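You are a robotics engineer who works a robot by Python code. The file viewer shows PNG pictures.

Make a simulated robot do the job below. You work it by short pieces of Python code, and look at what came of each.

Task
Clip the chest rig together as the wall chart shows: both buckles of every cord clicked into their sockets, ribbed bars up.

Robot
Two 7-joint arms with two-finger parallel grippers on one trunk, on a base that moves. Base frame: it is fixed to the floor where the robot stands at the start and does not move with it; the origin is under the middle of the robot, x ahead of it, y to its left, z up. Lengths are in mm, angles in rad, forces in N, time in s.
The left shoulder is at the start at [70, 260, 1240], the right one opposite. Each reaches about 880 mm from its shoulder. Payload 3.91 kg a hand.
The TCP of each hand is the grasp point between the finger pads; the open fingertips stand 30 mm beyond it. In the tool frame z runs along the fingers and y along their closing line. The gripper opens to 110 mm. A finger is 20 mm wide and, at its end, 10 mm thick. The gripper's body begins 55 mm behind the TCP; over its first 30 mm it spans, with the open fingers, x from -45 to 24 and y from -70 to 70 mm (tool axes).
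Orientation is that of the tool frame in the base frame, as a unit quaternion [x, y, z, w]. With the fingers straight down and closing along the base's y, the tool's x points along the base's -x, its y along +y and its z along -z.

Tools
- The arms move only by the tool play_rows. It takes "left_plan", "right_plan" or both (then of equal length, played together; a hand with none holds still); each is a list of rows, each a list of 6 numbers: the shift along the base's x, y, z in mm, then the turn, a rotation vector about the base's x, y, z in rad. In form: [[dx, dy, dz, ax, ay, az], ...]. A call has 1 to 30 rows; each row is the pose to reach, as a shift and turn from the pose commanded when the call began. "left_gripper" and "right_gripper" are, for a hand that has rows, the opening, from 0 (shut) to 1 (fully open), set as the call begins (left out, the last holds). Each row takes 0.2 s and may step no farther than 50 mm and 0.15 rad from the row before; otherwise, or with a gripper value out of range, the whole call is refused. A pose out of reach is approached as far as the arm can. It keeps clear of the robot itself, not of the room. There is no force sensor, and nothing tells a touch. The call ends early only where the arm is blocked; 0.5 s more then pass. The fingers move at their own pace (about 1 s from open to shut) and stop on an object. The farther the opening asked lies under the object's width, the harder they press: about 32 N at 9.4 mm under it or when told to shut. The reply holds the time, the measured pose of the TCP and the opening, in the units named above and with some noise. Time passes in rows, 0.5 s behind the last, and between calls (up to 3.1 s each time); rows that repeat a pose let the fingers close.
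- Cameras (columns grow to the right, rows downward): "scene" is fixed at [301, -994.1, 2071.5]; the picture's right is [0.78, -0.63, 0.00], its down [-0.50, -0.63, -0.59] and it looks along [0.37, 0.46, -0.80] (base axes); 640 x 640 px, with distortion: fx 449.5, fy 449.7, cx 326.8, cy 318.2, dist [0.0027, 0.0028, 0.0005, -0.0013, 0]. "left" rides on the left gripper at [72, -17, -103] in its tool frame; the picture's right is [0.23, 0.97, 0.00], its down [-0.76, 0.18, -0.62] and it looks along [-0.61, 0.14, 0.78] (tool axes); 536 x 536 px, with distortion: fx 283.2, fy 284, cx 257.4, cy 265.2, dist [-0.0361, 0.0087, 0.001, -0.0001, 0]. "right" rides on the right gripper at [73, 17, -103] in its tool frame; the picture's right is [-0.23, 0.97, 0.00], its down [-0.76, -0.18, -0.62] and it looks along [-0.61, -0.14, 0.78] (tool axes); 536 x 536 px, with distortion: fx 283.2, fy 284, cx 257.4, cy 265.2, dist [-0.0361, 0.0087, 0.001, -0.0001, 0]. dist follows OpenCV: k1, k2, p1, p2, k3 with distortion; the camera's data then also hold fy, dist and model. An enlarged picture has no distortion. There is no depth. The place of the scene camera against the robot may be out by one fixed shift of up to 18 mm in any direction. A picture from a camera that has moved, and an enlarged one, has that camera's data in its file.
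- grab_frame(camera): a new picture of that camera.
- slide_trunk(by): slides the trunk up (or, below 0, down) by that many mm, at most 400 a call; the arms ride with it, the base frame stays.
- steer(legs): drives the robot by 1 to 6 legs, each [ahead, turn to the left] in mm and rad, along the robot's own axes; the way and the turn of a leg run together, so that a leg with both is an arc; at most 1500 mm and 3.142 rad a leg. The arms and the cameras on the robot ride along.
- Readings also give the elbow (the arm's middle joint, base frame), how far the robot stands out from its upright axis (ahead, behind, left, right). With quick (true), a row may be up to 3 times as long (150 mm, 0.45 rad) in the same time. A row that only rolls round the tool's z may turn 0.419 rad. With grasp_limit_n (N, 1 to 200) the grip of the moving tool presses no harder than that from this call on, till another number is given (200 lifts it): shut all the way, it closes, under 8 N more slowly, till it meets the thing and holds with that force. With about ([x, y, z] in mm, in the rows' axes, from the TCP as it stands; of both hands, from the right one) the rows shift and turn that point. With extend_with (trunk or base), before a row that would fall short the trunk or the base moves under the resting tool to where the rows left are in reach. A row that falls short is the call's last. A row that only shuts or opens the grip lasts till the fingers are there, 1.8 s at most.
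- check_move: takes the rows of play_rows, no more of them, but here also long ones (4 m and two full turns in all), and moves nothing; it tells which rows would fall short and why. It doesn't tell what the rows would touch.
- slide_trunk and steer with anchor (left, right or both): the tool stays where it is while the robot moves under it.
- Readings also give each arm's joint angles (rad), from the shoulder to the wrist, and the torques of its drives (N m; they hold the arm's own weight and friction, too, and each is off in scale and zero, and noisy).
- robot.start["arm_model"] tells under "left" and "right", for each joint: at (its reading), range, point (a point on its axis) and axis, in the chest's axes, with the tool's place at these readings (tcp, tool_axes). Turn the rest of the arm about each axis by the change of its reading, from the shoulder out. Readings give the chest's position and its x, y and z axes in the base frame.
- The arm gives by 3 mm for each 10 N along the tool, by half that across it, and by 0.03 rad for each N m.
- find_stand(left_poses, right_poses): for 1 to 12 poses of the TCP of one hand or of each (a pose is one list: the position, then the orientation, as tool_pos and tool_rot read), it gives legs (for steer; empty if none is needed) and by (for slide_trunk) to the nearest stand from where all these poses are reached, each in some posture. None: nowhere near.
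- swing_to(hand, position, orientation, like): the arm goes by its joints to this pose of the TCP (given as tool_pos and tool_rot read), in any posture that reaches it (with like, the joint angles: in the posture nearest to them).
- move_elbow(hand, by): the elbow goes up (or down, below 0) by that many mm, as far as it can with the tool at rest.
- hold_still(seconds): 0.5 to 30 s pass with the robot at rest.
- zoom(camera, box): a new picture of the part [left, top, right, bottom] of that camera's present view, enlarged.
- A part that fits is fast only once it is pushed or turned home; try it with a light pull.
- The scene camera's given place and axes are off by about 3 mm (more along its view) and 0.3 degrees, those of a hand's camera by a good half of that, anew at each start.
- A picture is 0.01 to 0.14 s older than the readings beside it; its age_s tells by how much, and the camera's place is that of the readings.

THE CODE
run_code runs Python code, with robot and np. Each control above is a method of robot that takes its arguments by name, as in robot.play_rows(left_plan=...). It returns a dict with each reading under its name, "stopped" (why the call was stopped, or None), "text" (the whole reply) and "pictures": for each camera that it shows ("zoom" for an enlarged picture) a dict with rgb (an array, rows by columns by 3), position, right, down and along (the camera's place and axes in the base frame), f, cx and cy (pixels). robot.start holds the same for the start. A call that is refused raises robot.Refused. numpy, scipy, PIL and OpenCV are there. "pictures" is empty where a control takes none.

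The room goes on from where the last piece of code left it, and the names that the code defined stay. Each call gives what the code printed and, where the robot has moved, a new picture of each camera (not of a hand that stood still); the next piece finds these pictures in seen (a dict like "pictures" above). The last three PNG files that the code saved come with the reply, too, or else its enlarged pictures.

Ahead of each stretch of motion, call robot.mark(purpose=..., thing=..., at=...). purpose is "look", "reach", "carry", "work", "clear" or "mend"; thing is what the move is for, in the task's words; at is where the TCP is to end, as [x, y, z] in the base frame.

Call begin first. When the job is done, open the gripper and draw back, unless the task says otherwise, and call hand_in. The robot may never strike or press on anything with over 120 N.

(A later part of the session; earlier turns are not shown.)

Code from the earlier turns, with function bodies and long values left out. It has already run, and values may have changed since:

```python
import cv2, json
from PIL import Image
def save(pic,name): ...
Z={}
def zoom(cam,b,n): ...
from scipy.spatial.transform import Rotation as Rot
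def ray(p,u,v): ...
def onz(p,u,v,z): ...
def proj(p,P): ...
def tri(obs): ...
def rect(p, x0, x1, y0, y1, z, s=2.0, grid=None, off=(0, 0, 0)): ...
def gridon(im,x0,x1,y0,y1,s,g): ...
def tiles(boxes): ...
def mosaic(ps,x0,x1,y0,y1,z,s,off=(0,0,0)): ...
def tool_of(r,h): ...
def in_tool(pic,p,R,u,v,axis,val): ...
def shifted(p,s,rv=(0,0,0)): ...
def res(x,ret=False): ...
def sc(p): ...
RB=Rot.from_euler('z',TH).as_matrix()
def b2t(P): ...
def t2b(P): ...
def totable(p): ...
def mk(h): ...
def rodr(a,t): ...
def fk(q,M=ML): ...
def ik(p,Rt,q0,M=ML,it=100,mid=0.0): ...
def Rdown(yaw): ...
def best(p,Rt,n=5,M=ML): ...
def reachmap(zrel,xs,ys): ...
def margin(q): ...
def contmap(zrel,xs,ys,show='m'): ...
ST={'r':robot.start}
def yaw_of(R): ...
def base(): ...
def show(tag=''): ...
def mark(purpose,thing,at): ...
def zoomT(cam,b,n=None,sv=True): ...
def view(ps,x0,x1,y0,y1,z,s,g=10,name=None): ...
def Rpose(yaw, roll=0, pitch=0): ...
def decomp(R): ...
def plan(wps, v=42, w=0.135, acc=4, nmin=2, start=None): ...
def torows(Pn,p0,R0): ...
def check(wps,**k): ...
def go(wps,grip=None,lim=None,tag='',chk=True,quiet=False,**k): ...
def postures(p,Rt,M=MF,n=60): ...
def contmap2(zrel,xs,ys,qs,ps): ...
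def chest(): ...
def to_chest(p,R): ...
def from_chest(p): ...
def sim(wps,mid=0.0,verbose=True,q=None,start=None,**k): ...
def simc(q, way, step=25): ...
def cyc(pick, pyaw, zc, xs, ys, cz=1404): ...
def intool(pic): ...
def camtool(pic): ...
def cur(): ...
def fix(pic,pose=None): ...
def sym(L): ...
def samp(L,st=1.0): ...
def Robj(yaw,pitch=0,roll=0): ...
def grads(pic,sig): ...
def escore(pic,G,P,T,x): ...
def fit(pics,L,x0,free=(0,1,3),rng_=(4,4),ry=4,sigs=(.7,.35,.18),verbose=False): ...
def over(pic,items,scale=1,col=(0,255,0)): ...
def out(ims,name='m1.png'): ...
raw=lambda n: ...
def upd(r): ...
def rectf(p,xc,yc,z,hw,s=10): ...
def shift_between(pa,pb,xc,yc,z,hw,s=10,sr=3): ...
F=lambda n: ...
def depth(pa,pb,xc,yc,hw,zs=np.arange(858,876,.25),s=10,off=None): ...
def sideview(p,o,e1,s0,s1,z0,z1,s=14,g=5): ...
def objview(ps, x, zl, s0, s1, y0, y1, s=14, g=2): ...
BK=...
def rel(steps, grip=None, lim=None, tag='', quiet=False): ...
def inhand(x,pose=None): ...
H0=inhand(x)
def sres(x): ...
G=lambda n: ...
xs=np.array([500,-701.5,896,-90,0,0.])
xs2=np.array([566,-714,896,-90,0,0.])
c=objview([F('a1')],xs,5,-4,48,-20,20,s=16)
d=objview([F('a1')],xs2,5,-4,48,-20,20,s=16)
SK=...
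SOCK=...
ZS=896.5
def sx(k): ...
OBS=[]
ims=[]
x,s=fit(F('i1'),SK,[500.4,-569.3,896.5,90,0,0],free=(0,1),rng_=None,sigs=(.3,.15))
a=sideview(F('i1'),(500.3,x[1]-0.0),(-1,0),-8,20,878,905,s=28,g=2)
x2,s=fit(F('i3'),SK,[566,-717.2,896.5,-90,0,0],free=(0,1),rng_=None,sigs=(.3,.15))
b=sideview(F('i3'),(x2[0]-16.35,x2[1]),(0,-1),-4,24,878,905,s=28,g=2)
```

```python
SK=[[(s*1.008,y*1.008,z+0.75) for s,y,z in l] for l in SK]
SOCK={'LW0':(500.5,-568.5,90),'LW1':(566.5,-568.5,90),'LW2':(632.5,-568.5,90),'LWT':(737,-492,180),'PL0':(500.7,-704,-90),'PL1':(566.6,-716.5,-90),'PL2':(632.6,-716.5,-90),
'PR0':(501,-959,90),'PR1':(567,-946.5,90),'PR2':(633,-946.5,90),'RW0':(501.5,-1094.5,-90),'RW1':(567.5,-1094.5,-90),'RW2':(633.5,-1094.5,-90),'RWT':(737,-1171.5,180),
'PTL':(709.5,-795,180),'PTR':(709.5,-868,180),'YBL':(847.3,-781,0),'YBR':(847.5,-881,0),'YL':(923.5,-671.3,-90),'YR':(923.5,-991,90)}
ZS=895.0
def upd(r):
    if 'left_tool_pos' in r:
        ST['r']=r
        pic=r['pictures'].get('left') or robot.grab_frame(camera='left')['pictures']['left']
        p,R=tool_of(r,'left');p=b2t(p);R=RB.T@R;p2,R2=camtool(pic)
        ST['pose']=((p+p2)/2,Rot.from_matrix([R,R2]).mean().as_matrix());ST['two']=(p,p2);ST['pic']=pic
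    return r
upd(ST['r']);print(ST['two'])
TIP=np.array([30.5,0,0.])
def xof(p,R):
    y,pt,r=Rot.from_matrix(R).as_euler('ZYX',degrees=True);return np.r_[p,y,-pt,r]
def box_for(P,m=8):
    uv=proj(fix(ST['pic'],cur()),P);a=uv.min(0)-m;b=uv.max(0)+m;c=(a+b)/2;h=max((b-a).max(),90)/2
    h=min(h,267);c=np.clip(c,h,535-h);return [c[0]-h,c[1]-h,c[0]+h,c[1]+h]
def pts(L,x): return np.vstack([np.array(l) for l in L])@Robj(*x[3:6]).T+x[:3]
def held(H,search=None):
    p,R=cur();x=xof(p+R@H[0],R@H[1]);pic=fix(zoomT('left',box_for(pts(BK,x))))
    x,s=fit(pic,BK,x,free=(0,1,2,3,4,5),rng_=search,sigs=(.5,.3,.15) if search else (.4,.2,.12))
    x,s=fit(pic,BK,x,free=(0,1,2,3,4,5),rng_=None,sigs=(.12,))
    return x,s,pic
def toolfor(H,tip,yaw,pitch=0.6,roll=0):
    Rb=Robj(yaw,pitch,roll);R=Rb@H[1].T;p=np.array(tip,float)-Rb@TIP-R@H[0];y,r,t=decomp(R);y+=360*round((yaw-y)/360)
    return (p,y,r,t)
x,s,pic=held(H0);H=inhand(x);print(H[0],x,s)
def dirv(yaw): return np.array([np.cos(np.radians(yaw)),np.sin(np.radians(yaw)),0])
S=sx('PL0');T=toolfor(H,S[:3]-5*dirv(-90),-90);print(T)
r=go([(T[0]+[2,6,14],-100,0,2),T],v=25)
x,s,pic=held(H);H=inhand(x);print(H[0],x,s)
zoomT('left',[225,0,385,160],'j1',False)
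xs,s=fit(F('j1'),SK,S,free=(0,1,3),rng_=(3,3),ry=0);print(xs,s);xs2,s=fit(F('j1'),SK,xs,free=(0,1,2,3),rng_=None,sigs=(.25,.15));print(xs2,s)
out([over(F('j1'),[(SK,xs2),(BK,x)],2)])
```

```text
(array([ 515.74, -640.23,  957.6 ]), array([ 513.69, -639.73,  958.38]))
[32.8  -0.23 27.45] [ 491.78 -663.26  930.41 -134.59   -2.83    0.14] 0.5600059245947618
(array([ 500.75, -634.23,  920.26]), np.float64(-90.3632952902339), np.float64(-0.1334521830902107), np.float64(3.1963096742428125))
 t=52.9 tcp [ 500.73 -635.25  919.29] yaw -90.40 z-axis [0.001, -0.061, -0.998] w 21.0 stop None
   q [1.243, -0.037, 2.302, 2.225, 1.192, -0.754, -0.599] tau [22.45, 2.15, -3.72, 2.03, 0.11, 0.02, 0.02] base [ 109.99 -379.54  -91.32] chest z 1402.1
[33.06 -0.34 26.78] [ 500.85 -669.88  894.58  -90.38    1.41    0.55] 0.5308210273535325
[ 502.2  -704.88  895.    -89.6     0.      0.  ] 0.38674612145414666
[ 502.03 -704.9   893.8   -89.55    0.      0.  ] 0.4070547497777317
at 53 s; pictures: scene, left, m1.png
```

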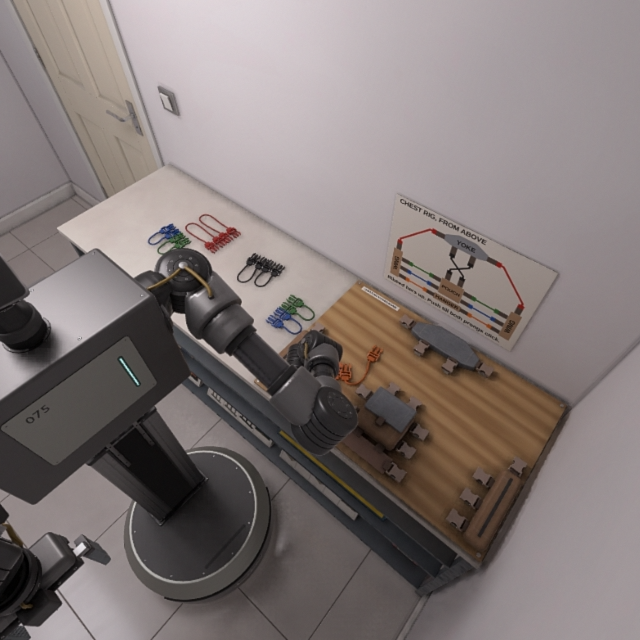

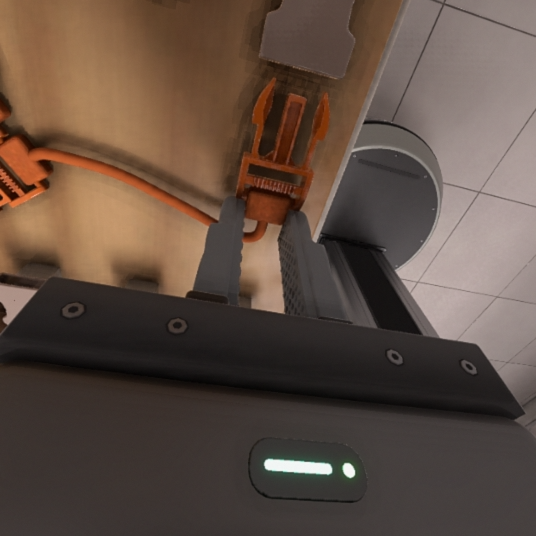

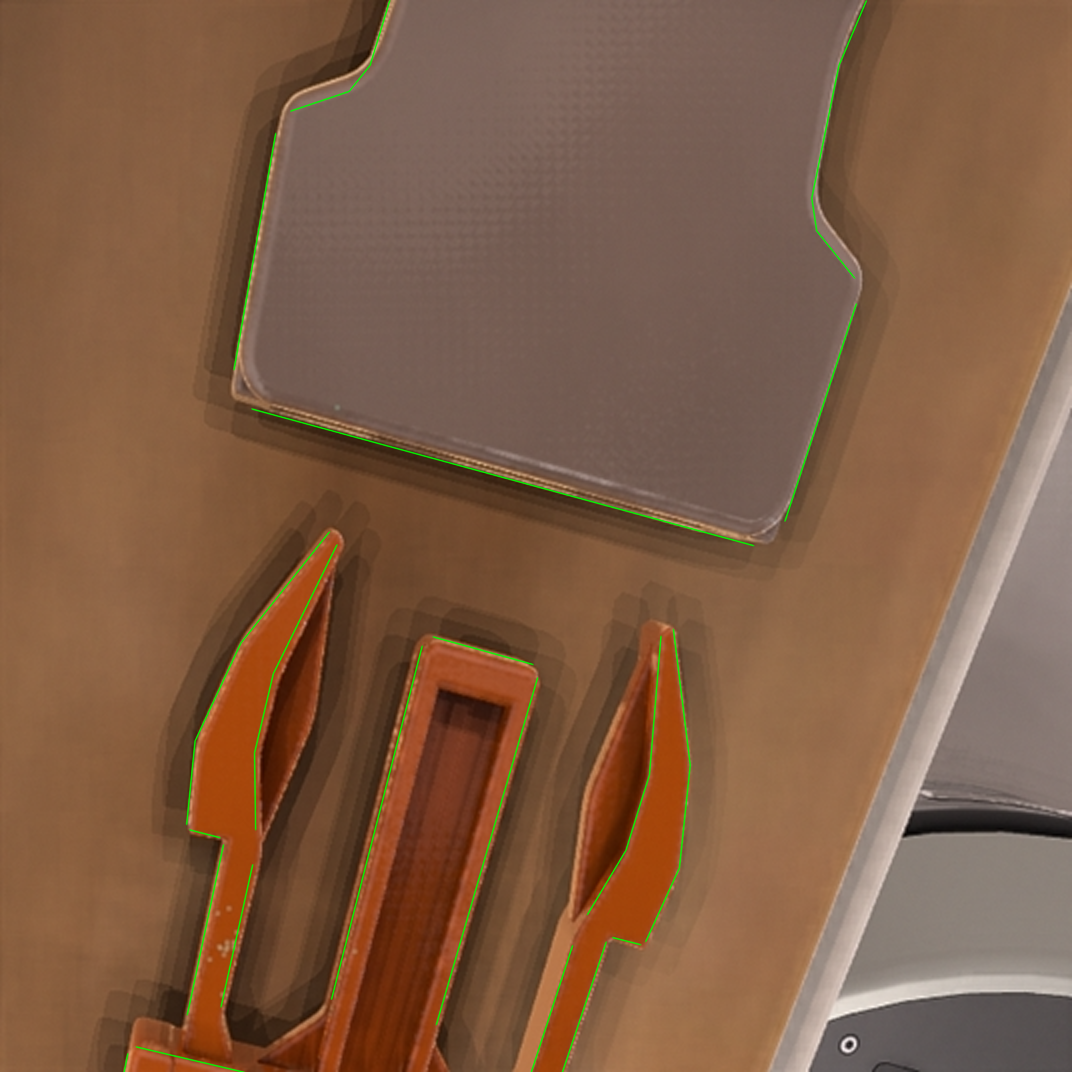

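```python
zoomT('left',[205,50,375,250],'j2',False)
def edgeimg(p):
    gx,gy=grads(p,1.0);return np.tanh(np.sqrt((gx**2+gy**2).sum(2))/1.0)
a=edgeimg(Z['f1']);b=edgeimg(Z['j2']);c=edgeimg(Z['h2'])
im=(np.stack([a,b,c],-1)*255).astype(np.uint8)[50:480,100:400]
out([cv2.resize(im,None,fx=2.5,fy=2.5,interpolation=cv2.INTER_CUBIC)])
p,R=cur();x0=xof(p+R@H0[0],R@H0[1]);print(x0,x0[:3]+Robj(*x0[3:])@TIP,ST['two'])
```

```text
[ 500.73 -669.62  893.84  -90.46    1.25   -0.27] [ 500.49 -700.11  894.5 ] (array([ 500.54, -635.67,  919.1 ]), array([ 500.92, -634.82,  919.49]))
at 53 s; pictures: m1.png
```

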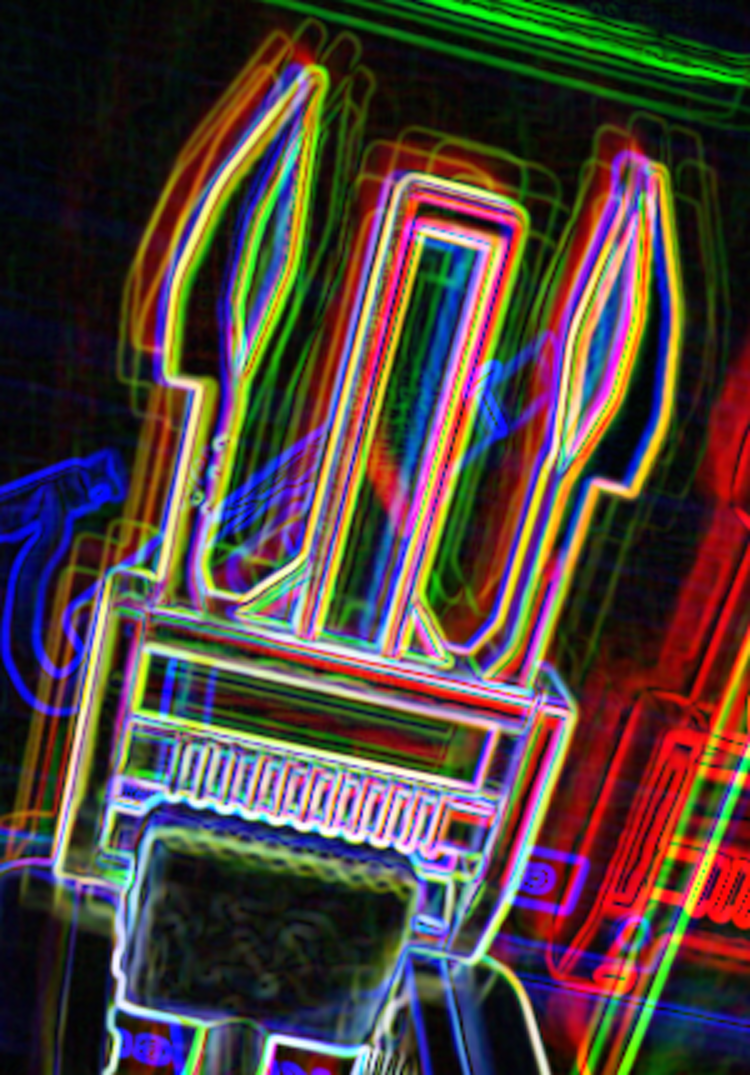

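```python
mark('work','orange buckle into the hanger socket',[502,-670.5,919])
rel([[1.1,-2,-.3,0,0,.4],[1.1,-4.5,-.3,0,0,.4],[1.1,-7.2,-.3,0,0,.4]])
zoomT('left',[225,0,385,160],'j3',False)
p,R=cur();x0=xof(p+R@H0[0],R@H0[1]);print(x0,x0[:3]+Robj(*x0[3:])@TIP,ST['two'])
xs,s=fit(F('j3'),SK,S,free=(0,1,3),rng_=(3,3),ry=0);print(xs,s)
out([over(F('j3'),[(SK,xs),(BK,x0)],2)])
```

```text
t=53.8 tcp [ 501.53 -641.38  918.62] yaw -89.88 z-axis [0.002, -0.062, -0.998] w 21.0 stop None
   q [1.248, -0.049, 2.292, 2.208, 1.178, -0.74, -0.555] tau [23.17, 1.22, -4.11, 1.91, -0.12, 0.1, 0.08] base [ 109.99 -379.54  -91.32] chest z 1402.2
[ 501.87 -675.78  893.2   -89.93    1.3    -0.24] [ 501.9  -706.27  893.89] (array([ 501.82, -641.03,  918.6 ]), array([ 501.24, -641.73,  918.64]))
[ 501.65 -705.16  895.    -89.85    0.      0.  ] 0.4806132440888727
at 54 s; pictures: scene, left, m1.png
```

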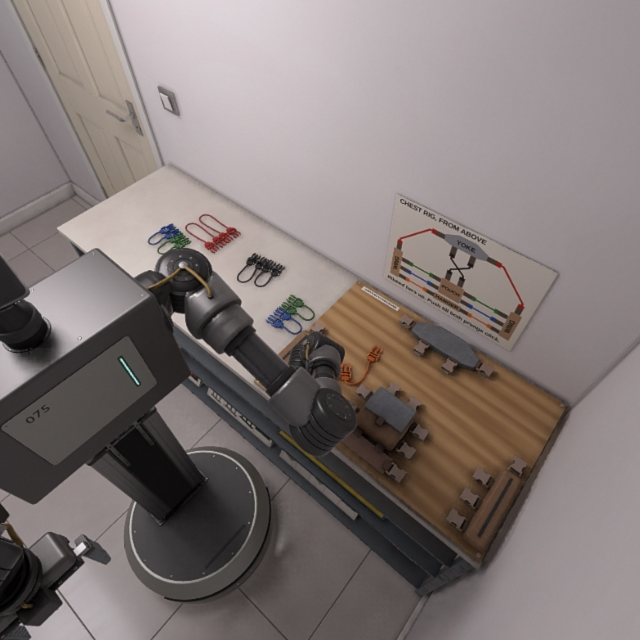

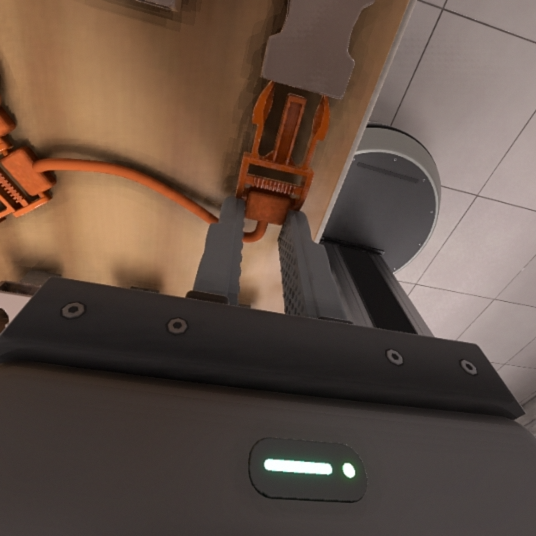

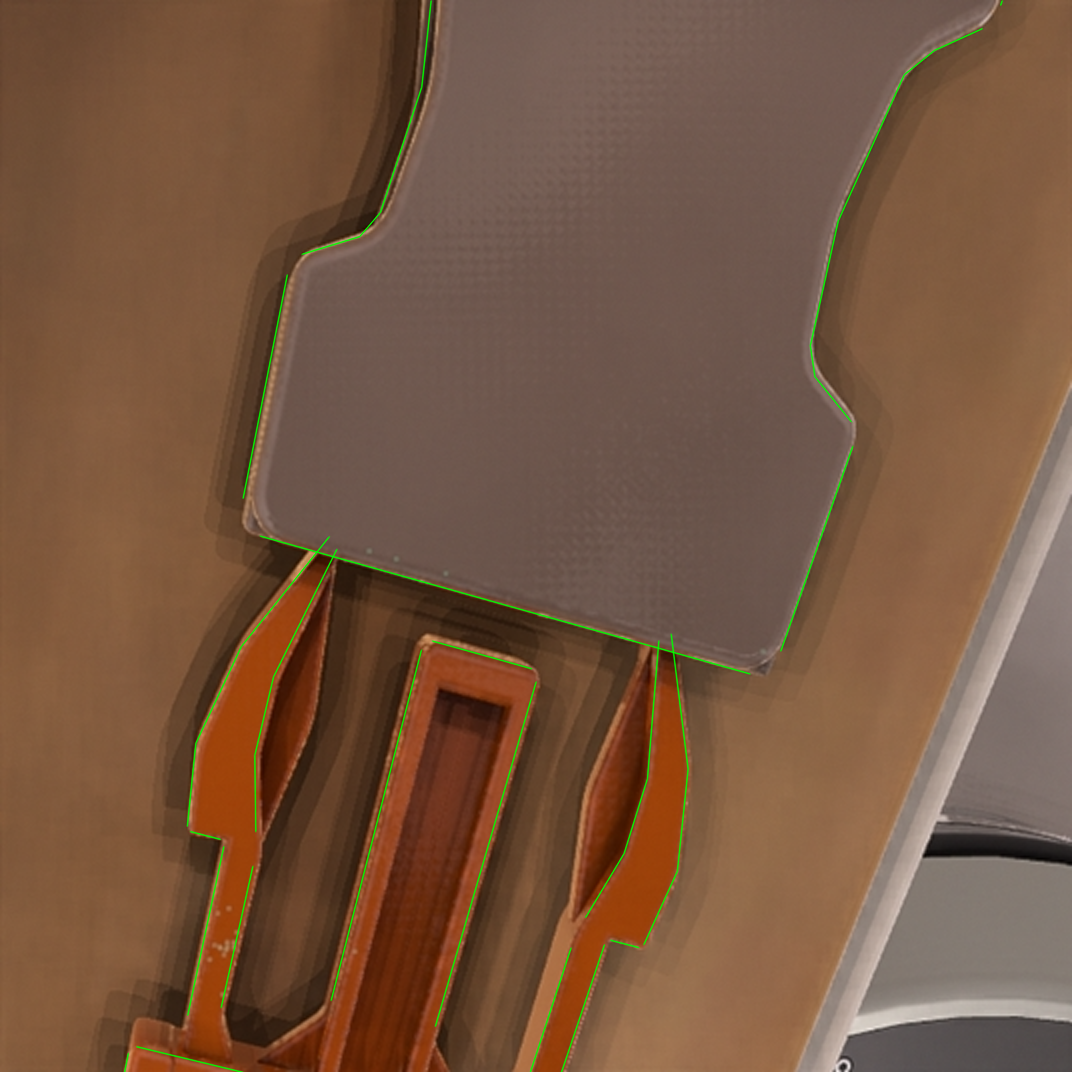

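```python
def look_in(H,S,name='k',draw=True):
    p,R=cur();x0=xof(p+R@H[0],R@H[1]);zoomT('left',[205,20,405,220],name,False)
    xs,s=fit(F(name),SK,S,free=(0,1,3),rng_=(3,3),ry=0)
    d=Robj(S[3]).T@(x0[:3]+Robj(*x0[3:])@TIP-xs[:3]);print('tip in socket frame (by grip)',d,'dyaw %.2f'%((x0[3]-xs[3]+180)%360-180),'pitch %.2f'%x0[4],'socket',xs[:4],'%.2f'%s)
    if draw: out([over(F(name),[(SK,xs),(BK,x0)],2)])
    return d,xs,x0
rel([[0,-3,0],[0,-7,0]]);_=look_in(H0,S)
```

```text
t=54.6 tcp [ 501.39 -646.99  919.63] yaw -89.86 z-axis [0.002, -0.059, -0.998] w 21.0 stop None
   q [1.257, -0.065, 2.281, 2.197, 1.164, -0.724, -0.52] tau [25.0, 1.3, -4.73, 1.04, 0.04, -0.4, 0.06] base [ 109.99 -379.54  -91.32] chest z 1402.2
tip in socket frame (by grip) [ 7.18 -0.02 -0.3 ] dyaw -0.13 pitch 1.13 socket [ 501.81 -704.63  895.    -89.79] 0.45
at 55 s; pictures: scene, left, m1.png
```

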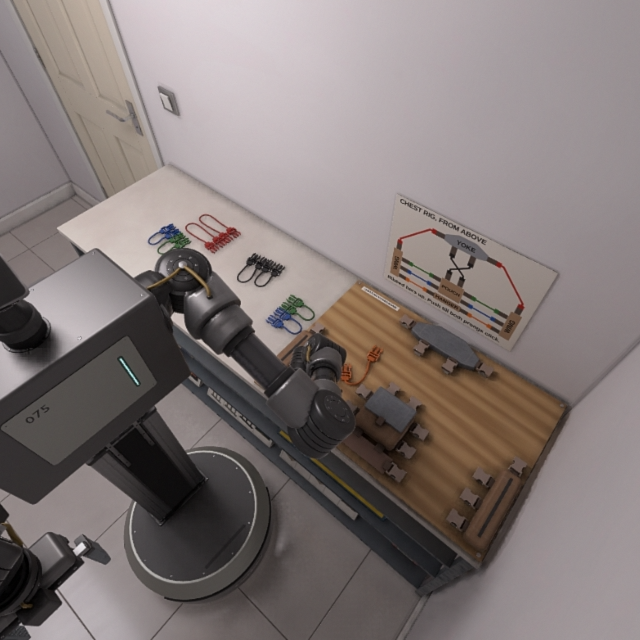

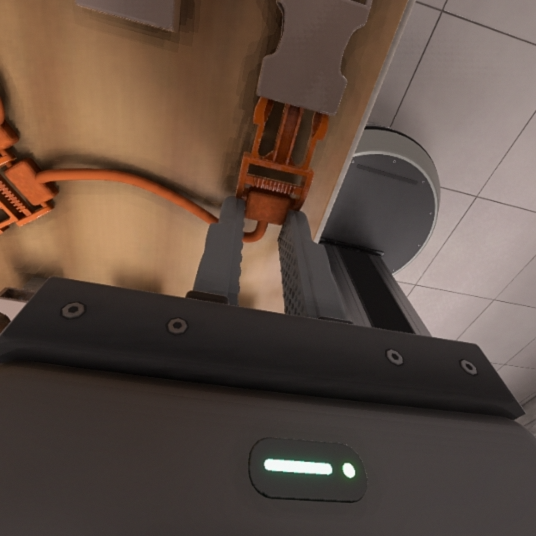

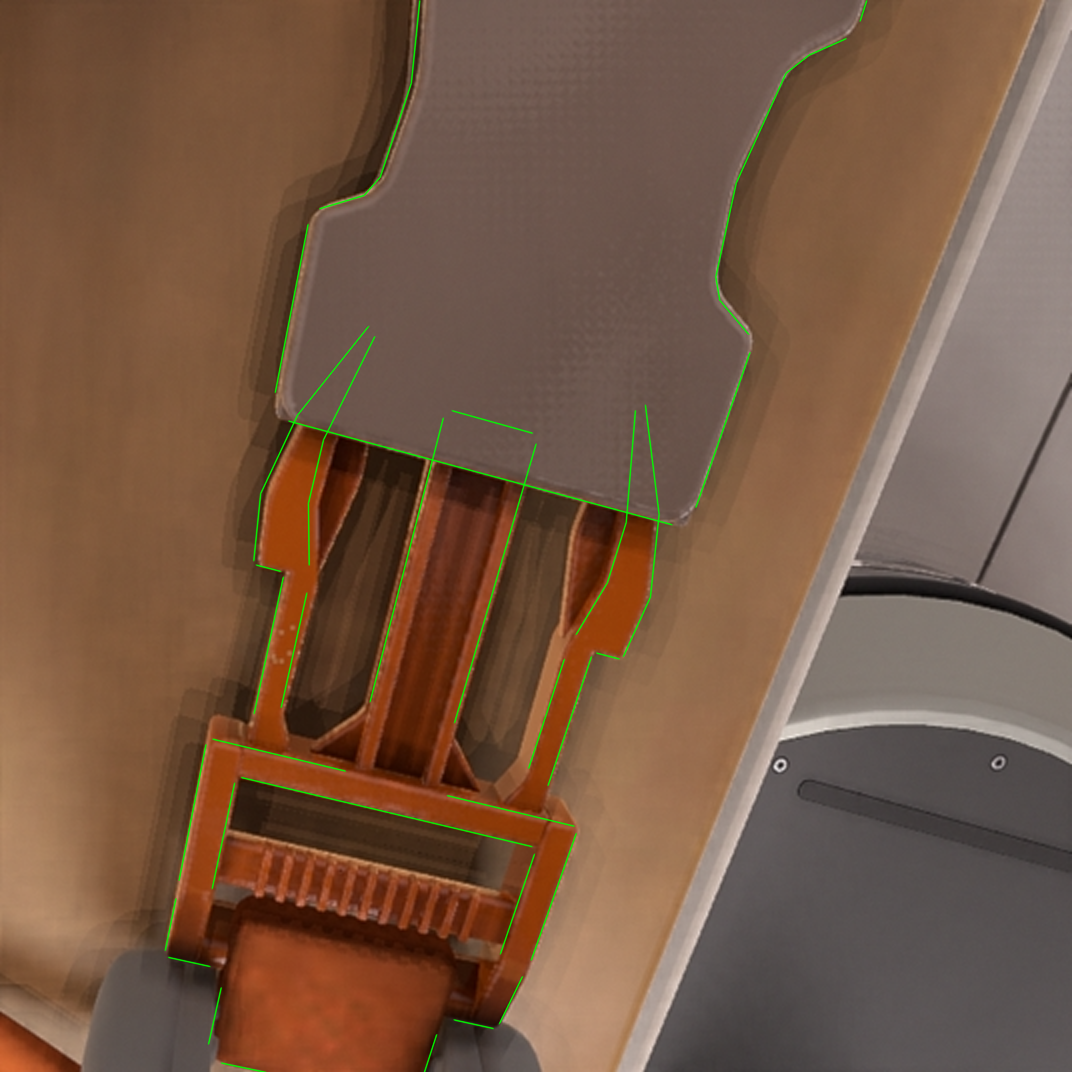

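```python
rel([[0,-4,0],[0,-10,0],[0,-16,0],[0,-21,0],[0,-24.5,0]]);_=look_in(H0,S)
```

```text
t=55.9 tcp [ 501.54 -670.93  918.93] yaw -89.95 z-axis [0.001, -0.056, -0.998] w 21.0 stop None
   q [1.281, -0.113, 2.25, 2.145, 1.124, -0.668, -0.401] tau [27.27, 1.56, -5.55, -0.16, 0.3, -1.22, 0.0] base [ 109.99 -379.54  -91.32] chest z 1403.2
tip in socket frame (by grip) [30.3  -0.18 -1.22] dyaw -0.11 pitch 0.94 socket [ 501.99 -705.35  895.    -89.89] 0.73
at 56 s; pictures: scene, left, m1.png
```

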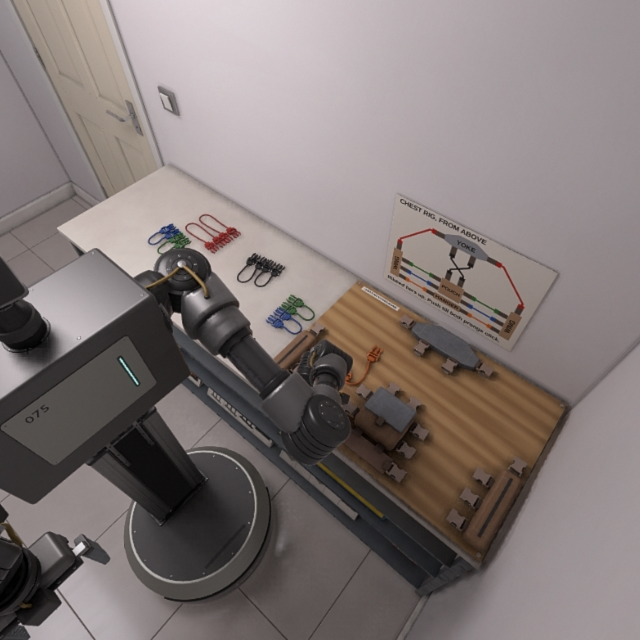

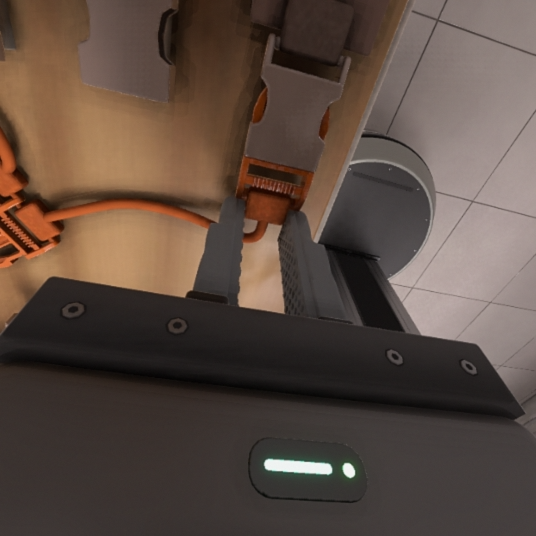

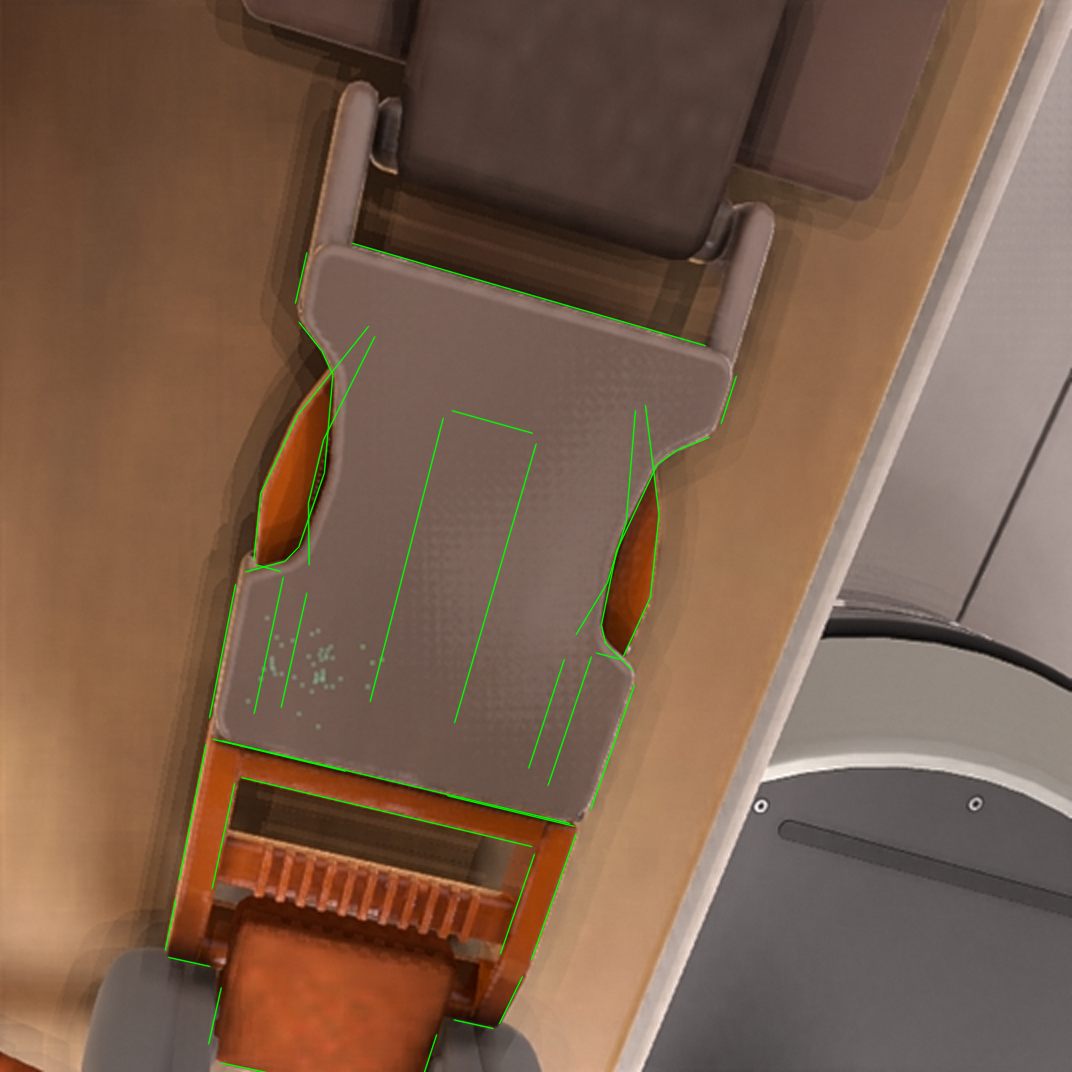

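```python
xs,s=fit(F('k'),SK,[502,-705.3,894,-89.9],free=(0,1,2,3),rng_=None,sigs=(.25,.15));print('socket free z',xs,s)
rel([[0,2.5,0],[0,4.5,0]]);_=look_in(H0,S,draw=False)
fr=fix(robot.grab_frame(camera='left')['pictures']['left'],cur())
im=gridon(mosaic([fr],470,760,-740,-540,880,4),470,760,-740,-540,4,20);out([im,over(F('k'),[])])
```

```text
socket free z [ 501.82 -705.28  894.41  -89.9     0.      0.  ] 0.7203916689174662
 t=56.5 tcp [ 501.51 -670.56  919.29] yaw -89.84 z-axis [0.001, -0.063, -0.998] w 21.0 stop None
   q [1.279, -0.106, 2.253, 2.152, 1.133, -0.681, -0.419] tau [21.67, 2.36, -4.82, 2.22, -0.58, 0.46, -0.03] base [ 109.97 -379.64  -91.32] chest z 1403.6
tip in socket frame (by grip) [30.38  0.02 -0.39] dyaw -0.22 pitch 1.35 socket [ 501.88 -705.1   895.    -89.68] 0.74
at 57 s; pictures: scene, m1.png
```

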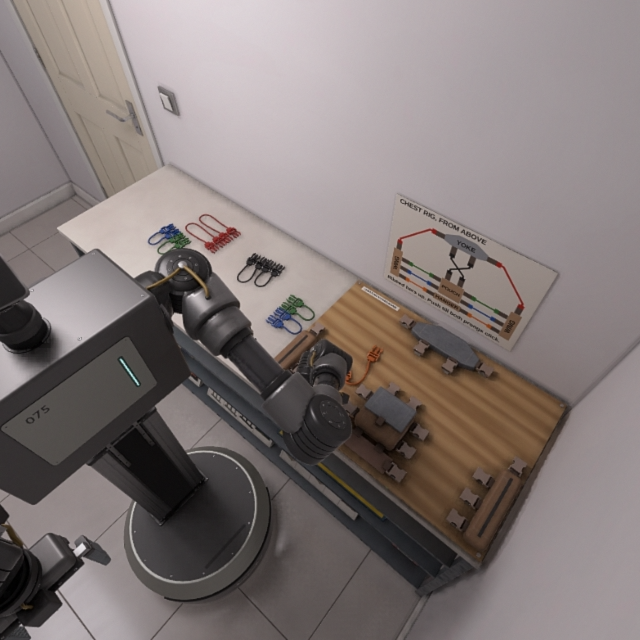

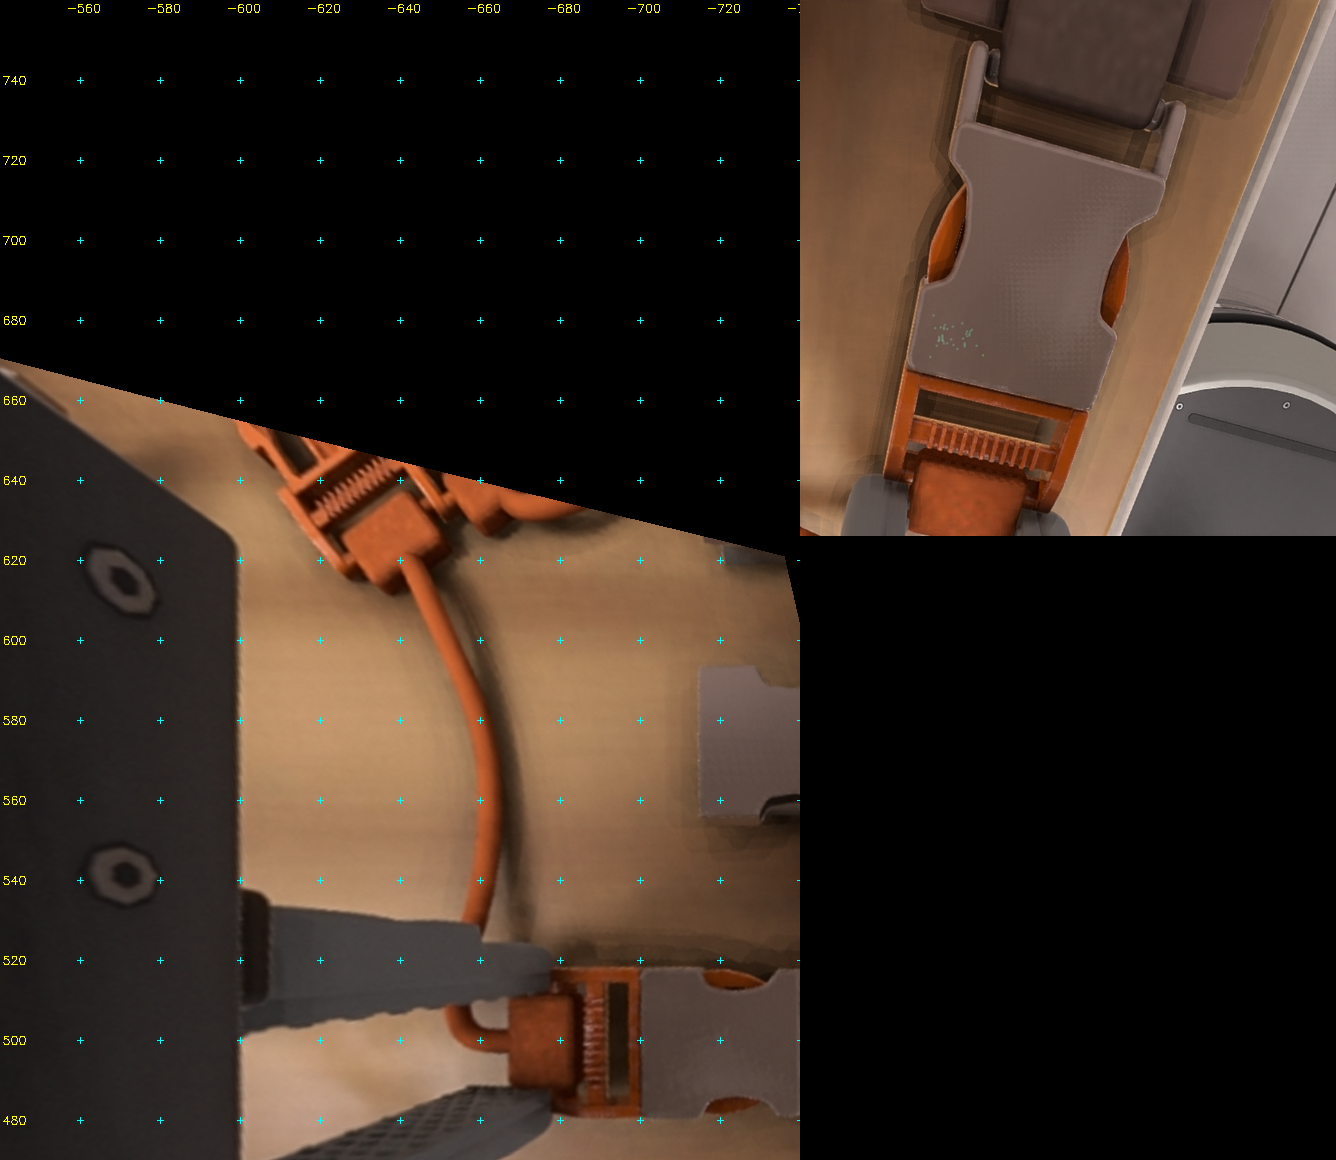

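```python
mark('clear','orange buckle in the hanger socket',[520,-665,955])
rel([[0,-2,0],[0,-2,0],[0,-1.5,8],[3,0,26]],grip=30,quiet=True)
mark('mend','jammed pair of orange buckles',[619,-662,905])
r=go([([560,-660,958],-35,0,1),([619,-662,950],35,0,0)],grip=0,v=30)
zoomT('left',[170,50,390,270],'k1')
```

```text
t=62.0 tcp [ 618.22 -662.51  948.96] yaw 35.06 z-axis [-0.005, -0.009, -1.0] w 0.0 stop None
   q [1.389, 0.234, 2.208, 1.997, 1.094, -0.403, 1.583] tau [23.12, 2.22, -5.19, 0.65, -0.2, 0.03, 0.01] base [ 109.99 -379.54  -91.32] chest z 1406.4
at 62 s; pictures: scene, left, k1.png
```

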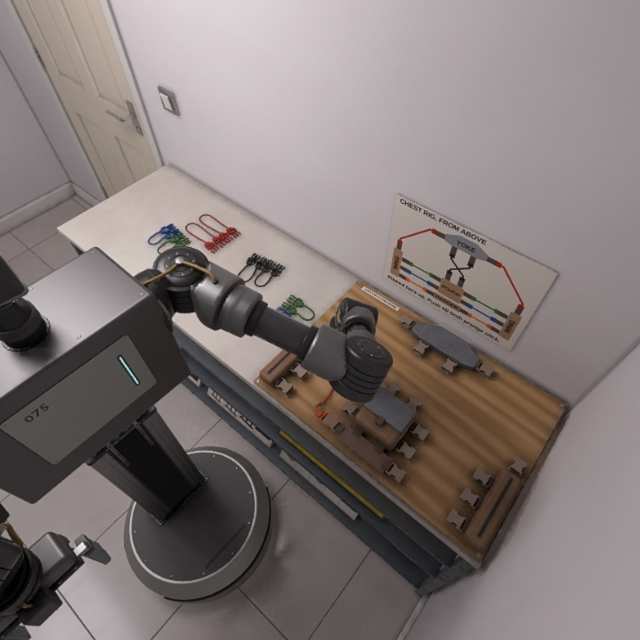

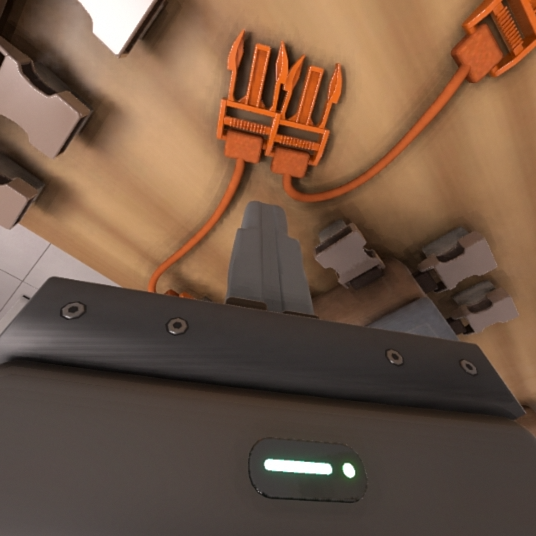

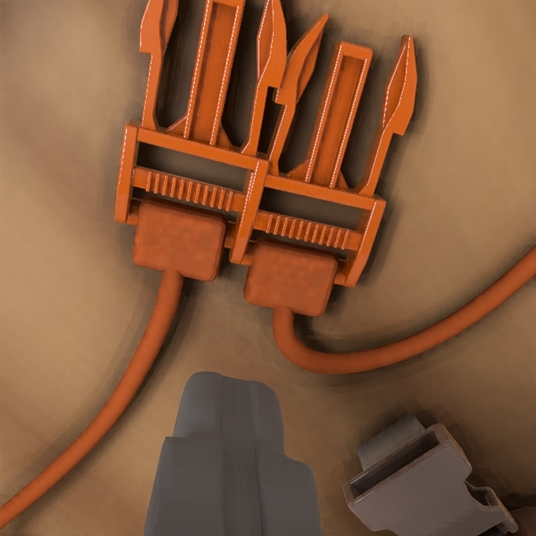

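```python
zoomT('left',[205,20,365,200],'k2',False)
b1,s1=fit(F('k2'),BK,[650,-622,879,35,-2.5,0],rng_=(8,8),ry=6);b1,s1=fit(F('k2'),BK,b1,free=(0,1,2,3),rng_=None,sigs=(.3,.15))
b2,s2=fit(F('k2'),BK,np.r_[b1[:3]+Robj(b1[3])@[-3,-29.5,0],b1[3:]],rng_=(3,3),ry=2);b2,s2=fit(F('k2'),BK,b2,free=(0,1,2,3),rng_=None,sigs=(.3,.15))
print(b1,s1,b2,s2,Robj(b1[3]).T@(b2[:3]-b1[:3]))
xs,s=fit(F('k1'),SK,sx('PL2'),rng_=(3,3),ry=0);print(xs,s)
im=objview([F('k1'),F('k2')],b1,0,-62,36,-62,24,s=10,g=4)
out([over(F('k2'),[(BK,b1),(BK,b2)]),im])
```

```text
[ 645.38 -623.57  875.52   35.26   -2.5     0.  ] 0.5624418867173839 [ 660.45 -649.31  874.8    36.55   -2.5     0.  ] 0.6217759458838906 [ -2.56 -29.72  -0.72]
[ 634.42 -715.4   895.    -90.04    0.      0.  ] 0.45246189179024193
at 62 s; pictures: m1.png
```

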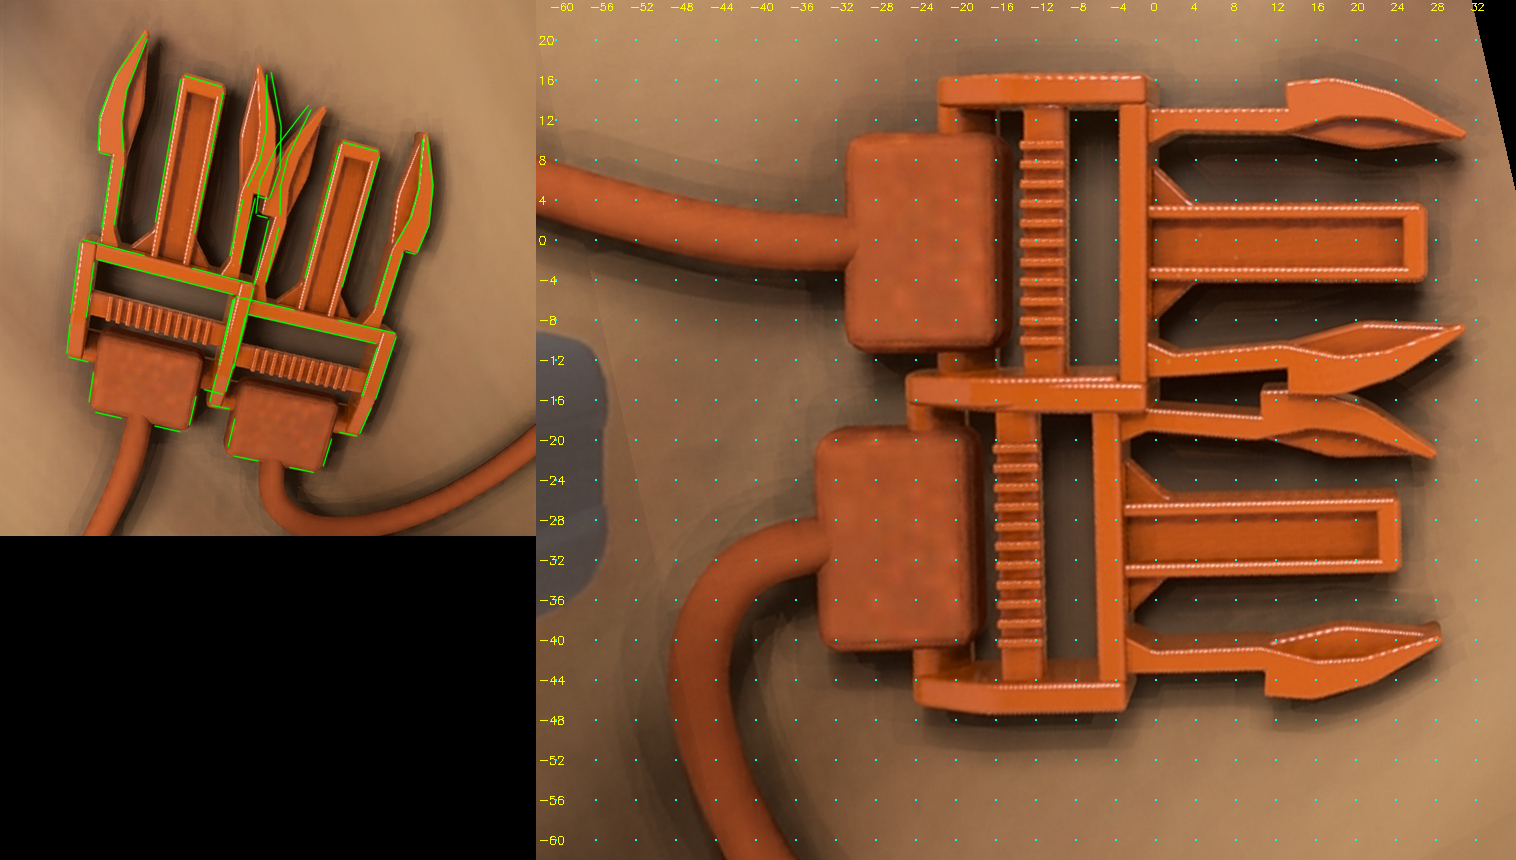

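```python
c=b1[:3]+Robj(b1[3])@[-32.6,-15.1,0];ya=b1[3]-7.5;P=c-10.2*dirv(ya);P[2]=901.3;print(P,ya)
r=go([(P-2*dirv(ya)+[0,0,14],ya),(P-2*dirv(ya)+[0,0,2],ya),(P,ya)],v=16)
zoomT('left',[195,70,375,270],'k3')
```

```text
[ 618.45 -659.47  901.3 ] 27.75889438147894
 t=63.8 tcp [ 619.1  -658.77  901.93] yaw 27.68 z-axis [-0.002, 0.006, -1.0] w 0.0 stop None
   q [1.274, 0.215, 2.264, 1.866, 1.04, -0.447, 1.587] tau [22.52, 3.36, -5.26, 0.5, -0.14, 0.04, -0.04] base [ 109.99 -379.54  -91.32] chest z 1405.9
at 64 s; pictures: scene, left, k3.png
```

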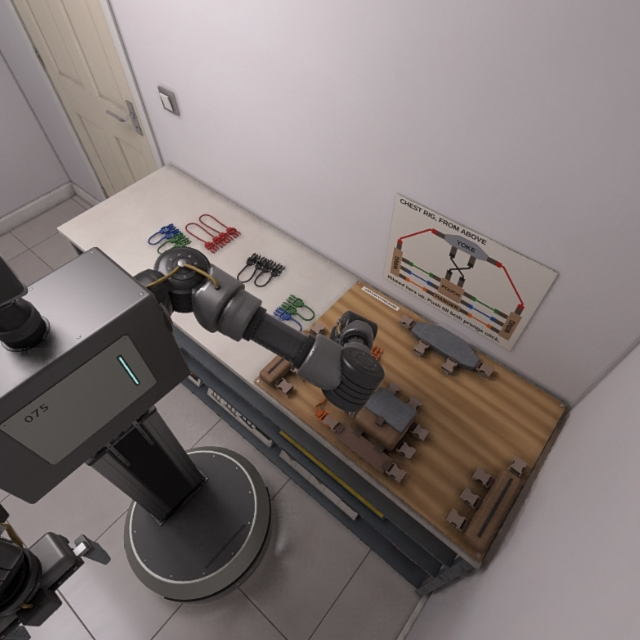

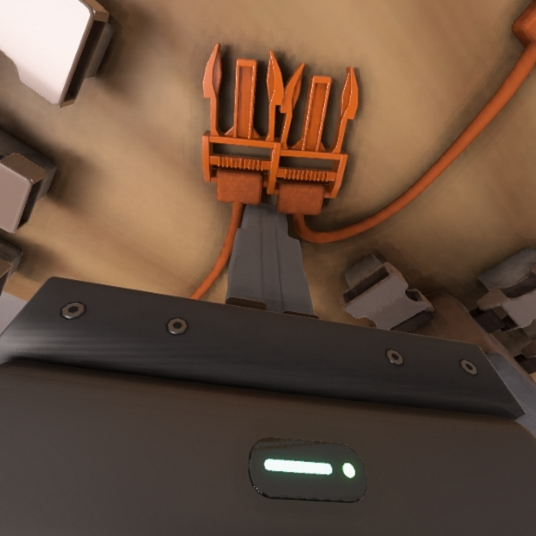

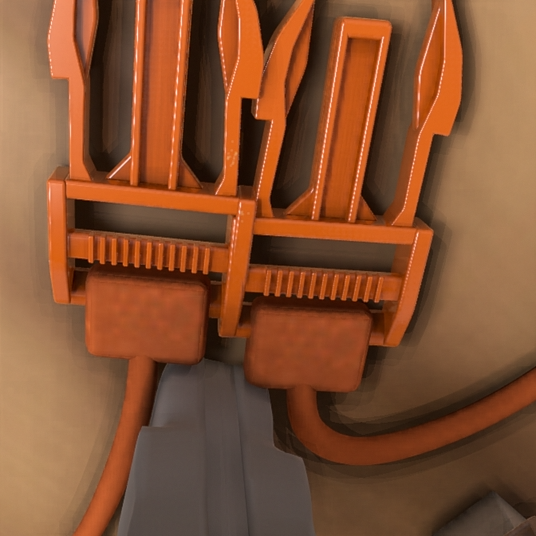

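```python
rel([[0,0,0]],grip=18)
zoomT('left',[175,60,385,290],'k4')
```

```text
t=65.1 tcp [ 619.32 -658.89  902.03] yaw 27.68 z-axis [-0.0, 0.005, -1.0] w 17.8 stop None
   q [1.274, 0.215, 2.264, 1.869, 1.04, -0.449, 1.585] tau [23.16, 2.49, -5.2, 0.76, -0.13, 0.38, 0.04] base [ 109.99 -379.54  -91.32] chest z 1406.4
at 65 s; pictures: scene, left, k4.png
```

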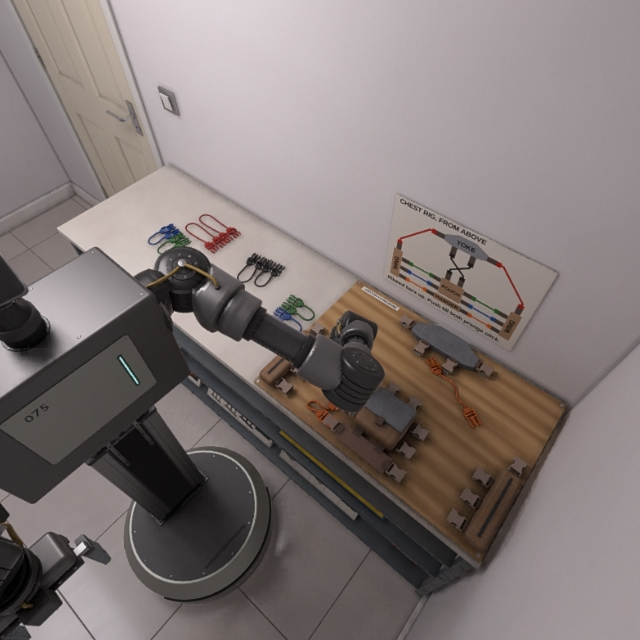

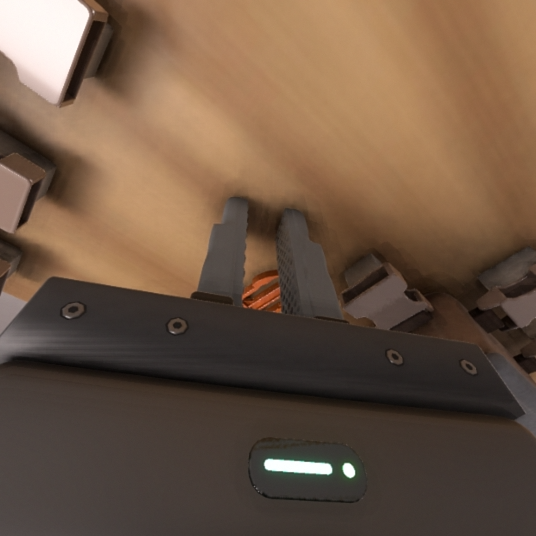

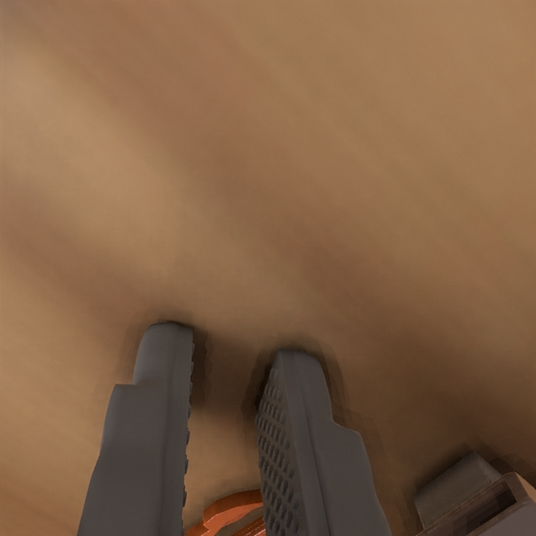

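```python
zoomT('scene',[410,345,500,435],'l1');zoomT('scene',[290,375,360,445],'l2');zoomT('left',[215,235,305,325],'l3')
```

```text
at 65 s; pictures: l1.png, l2.png, l3.png
```

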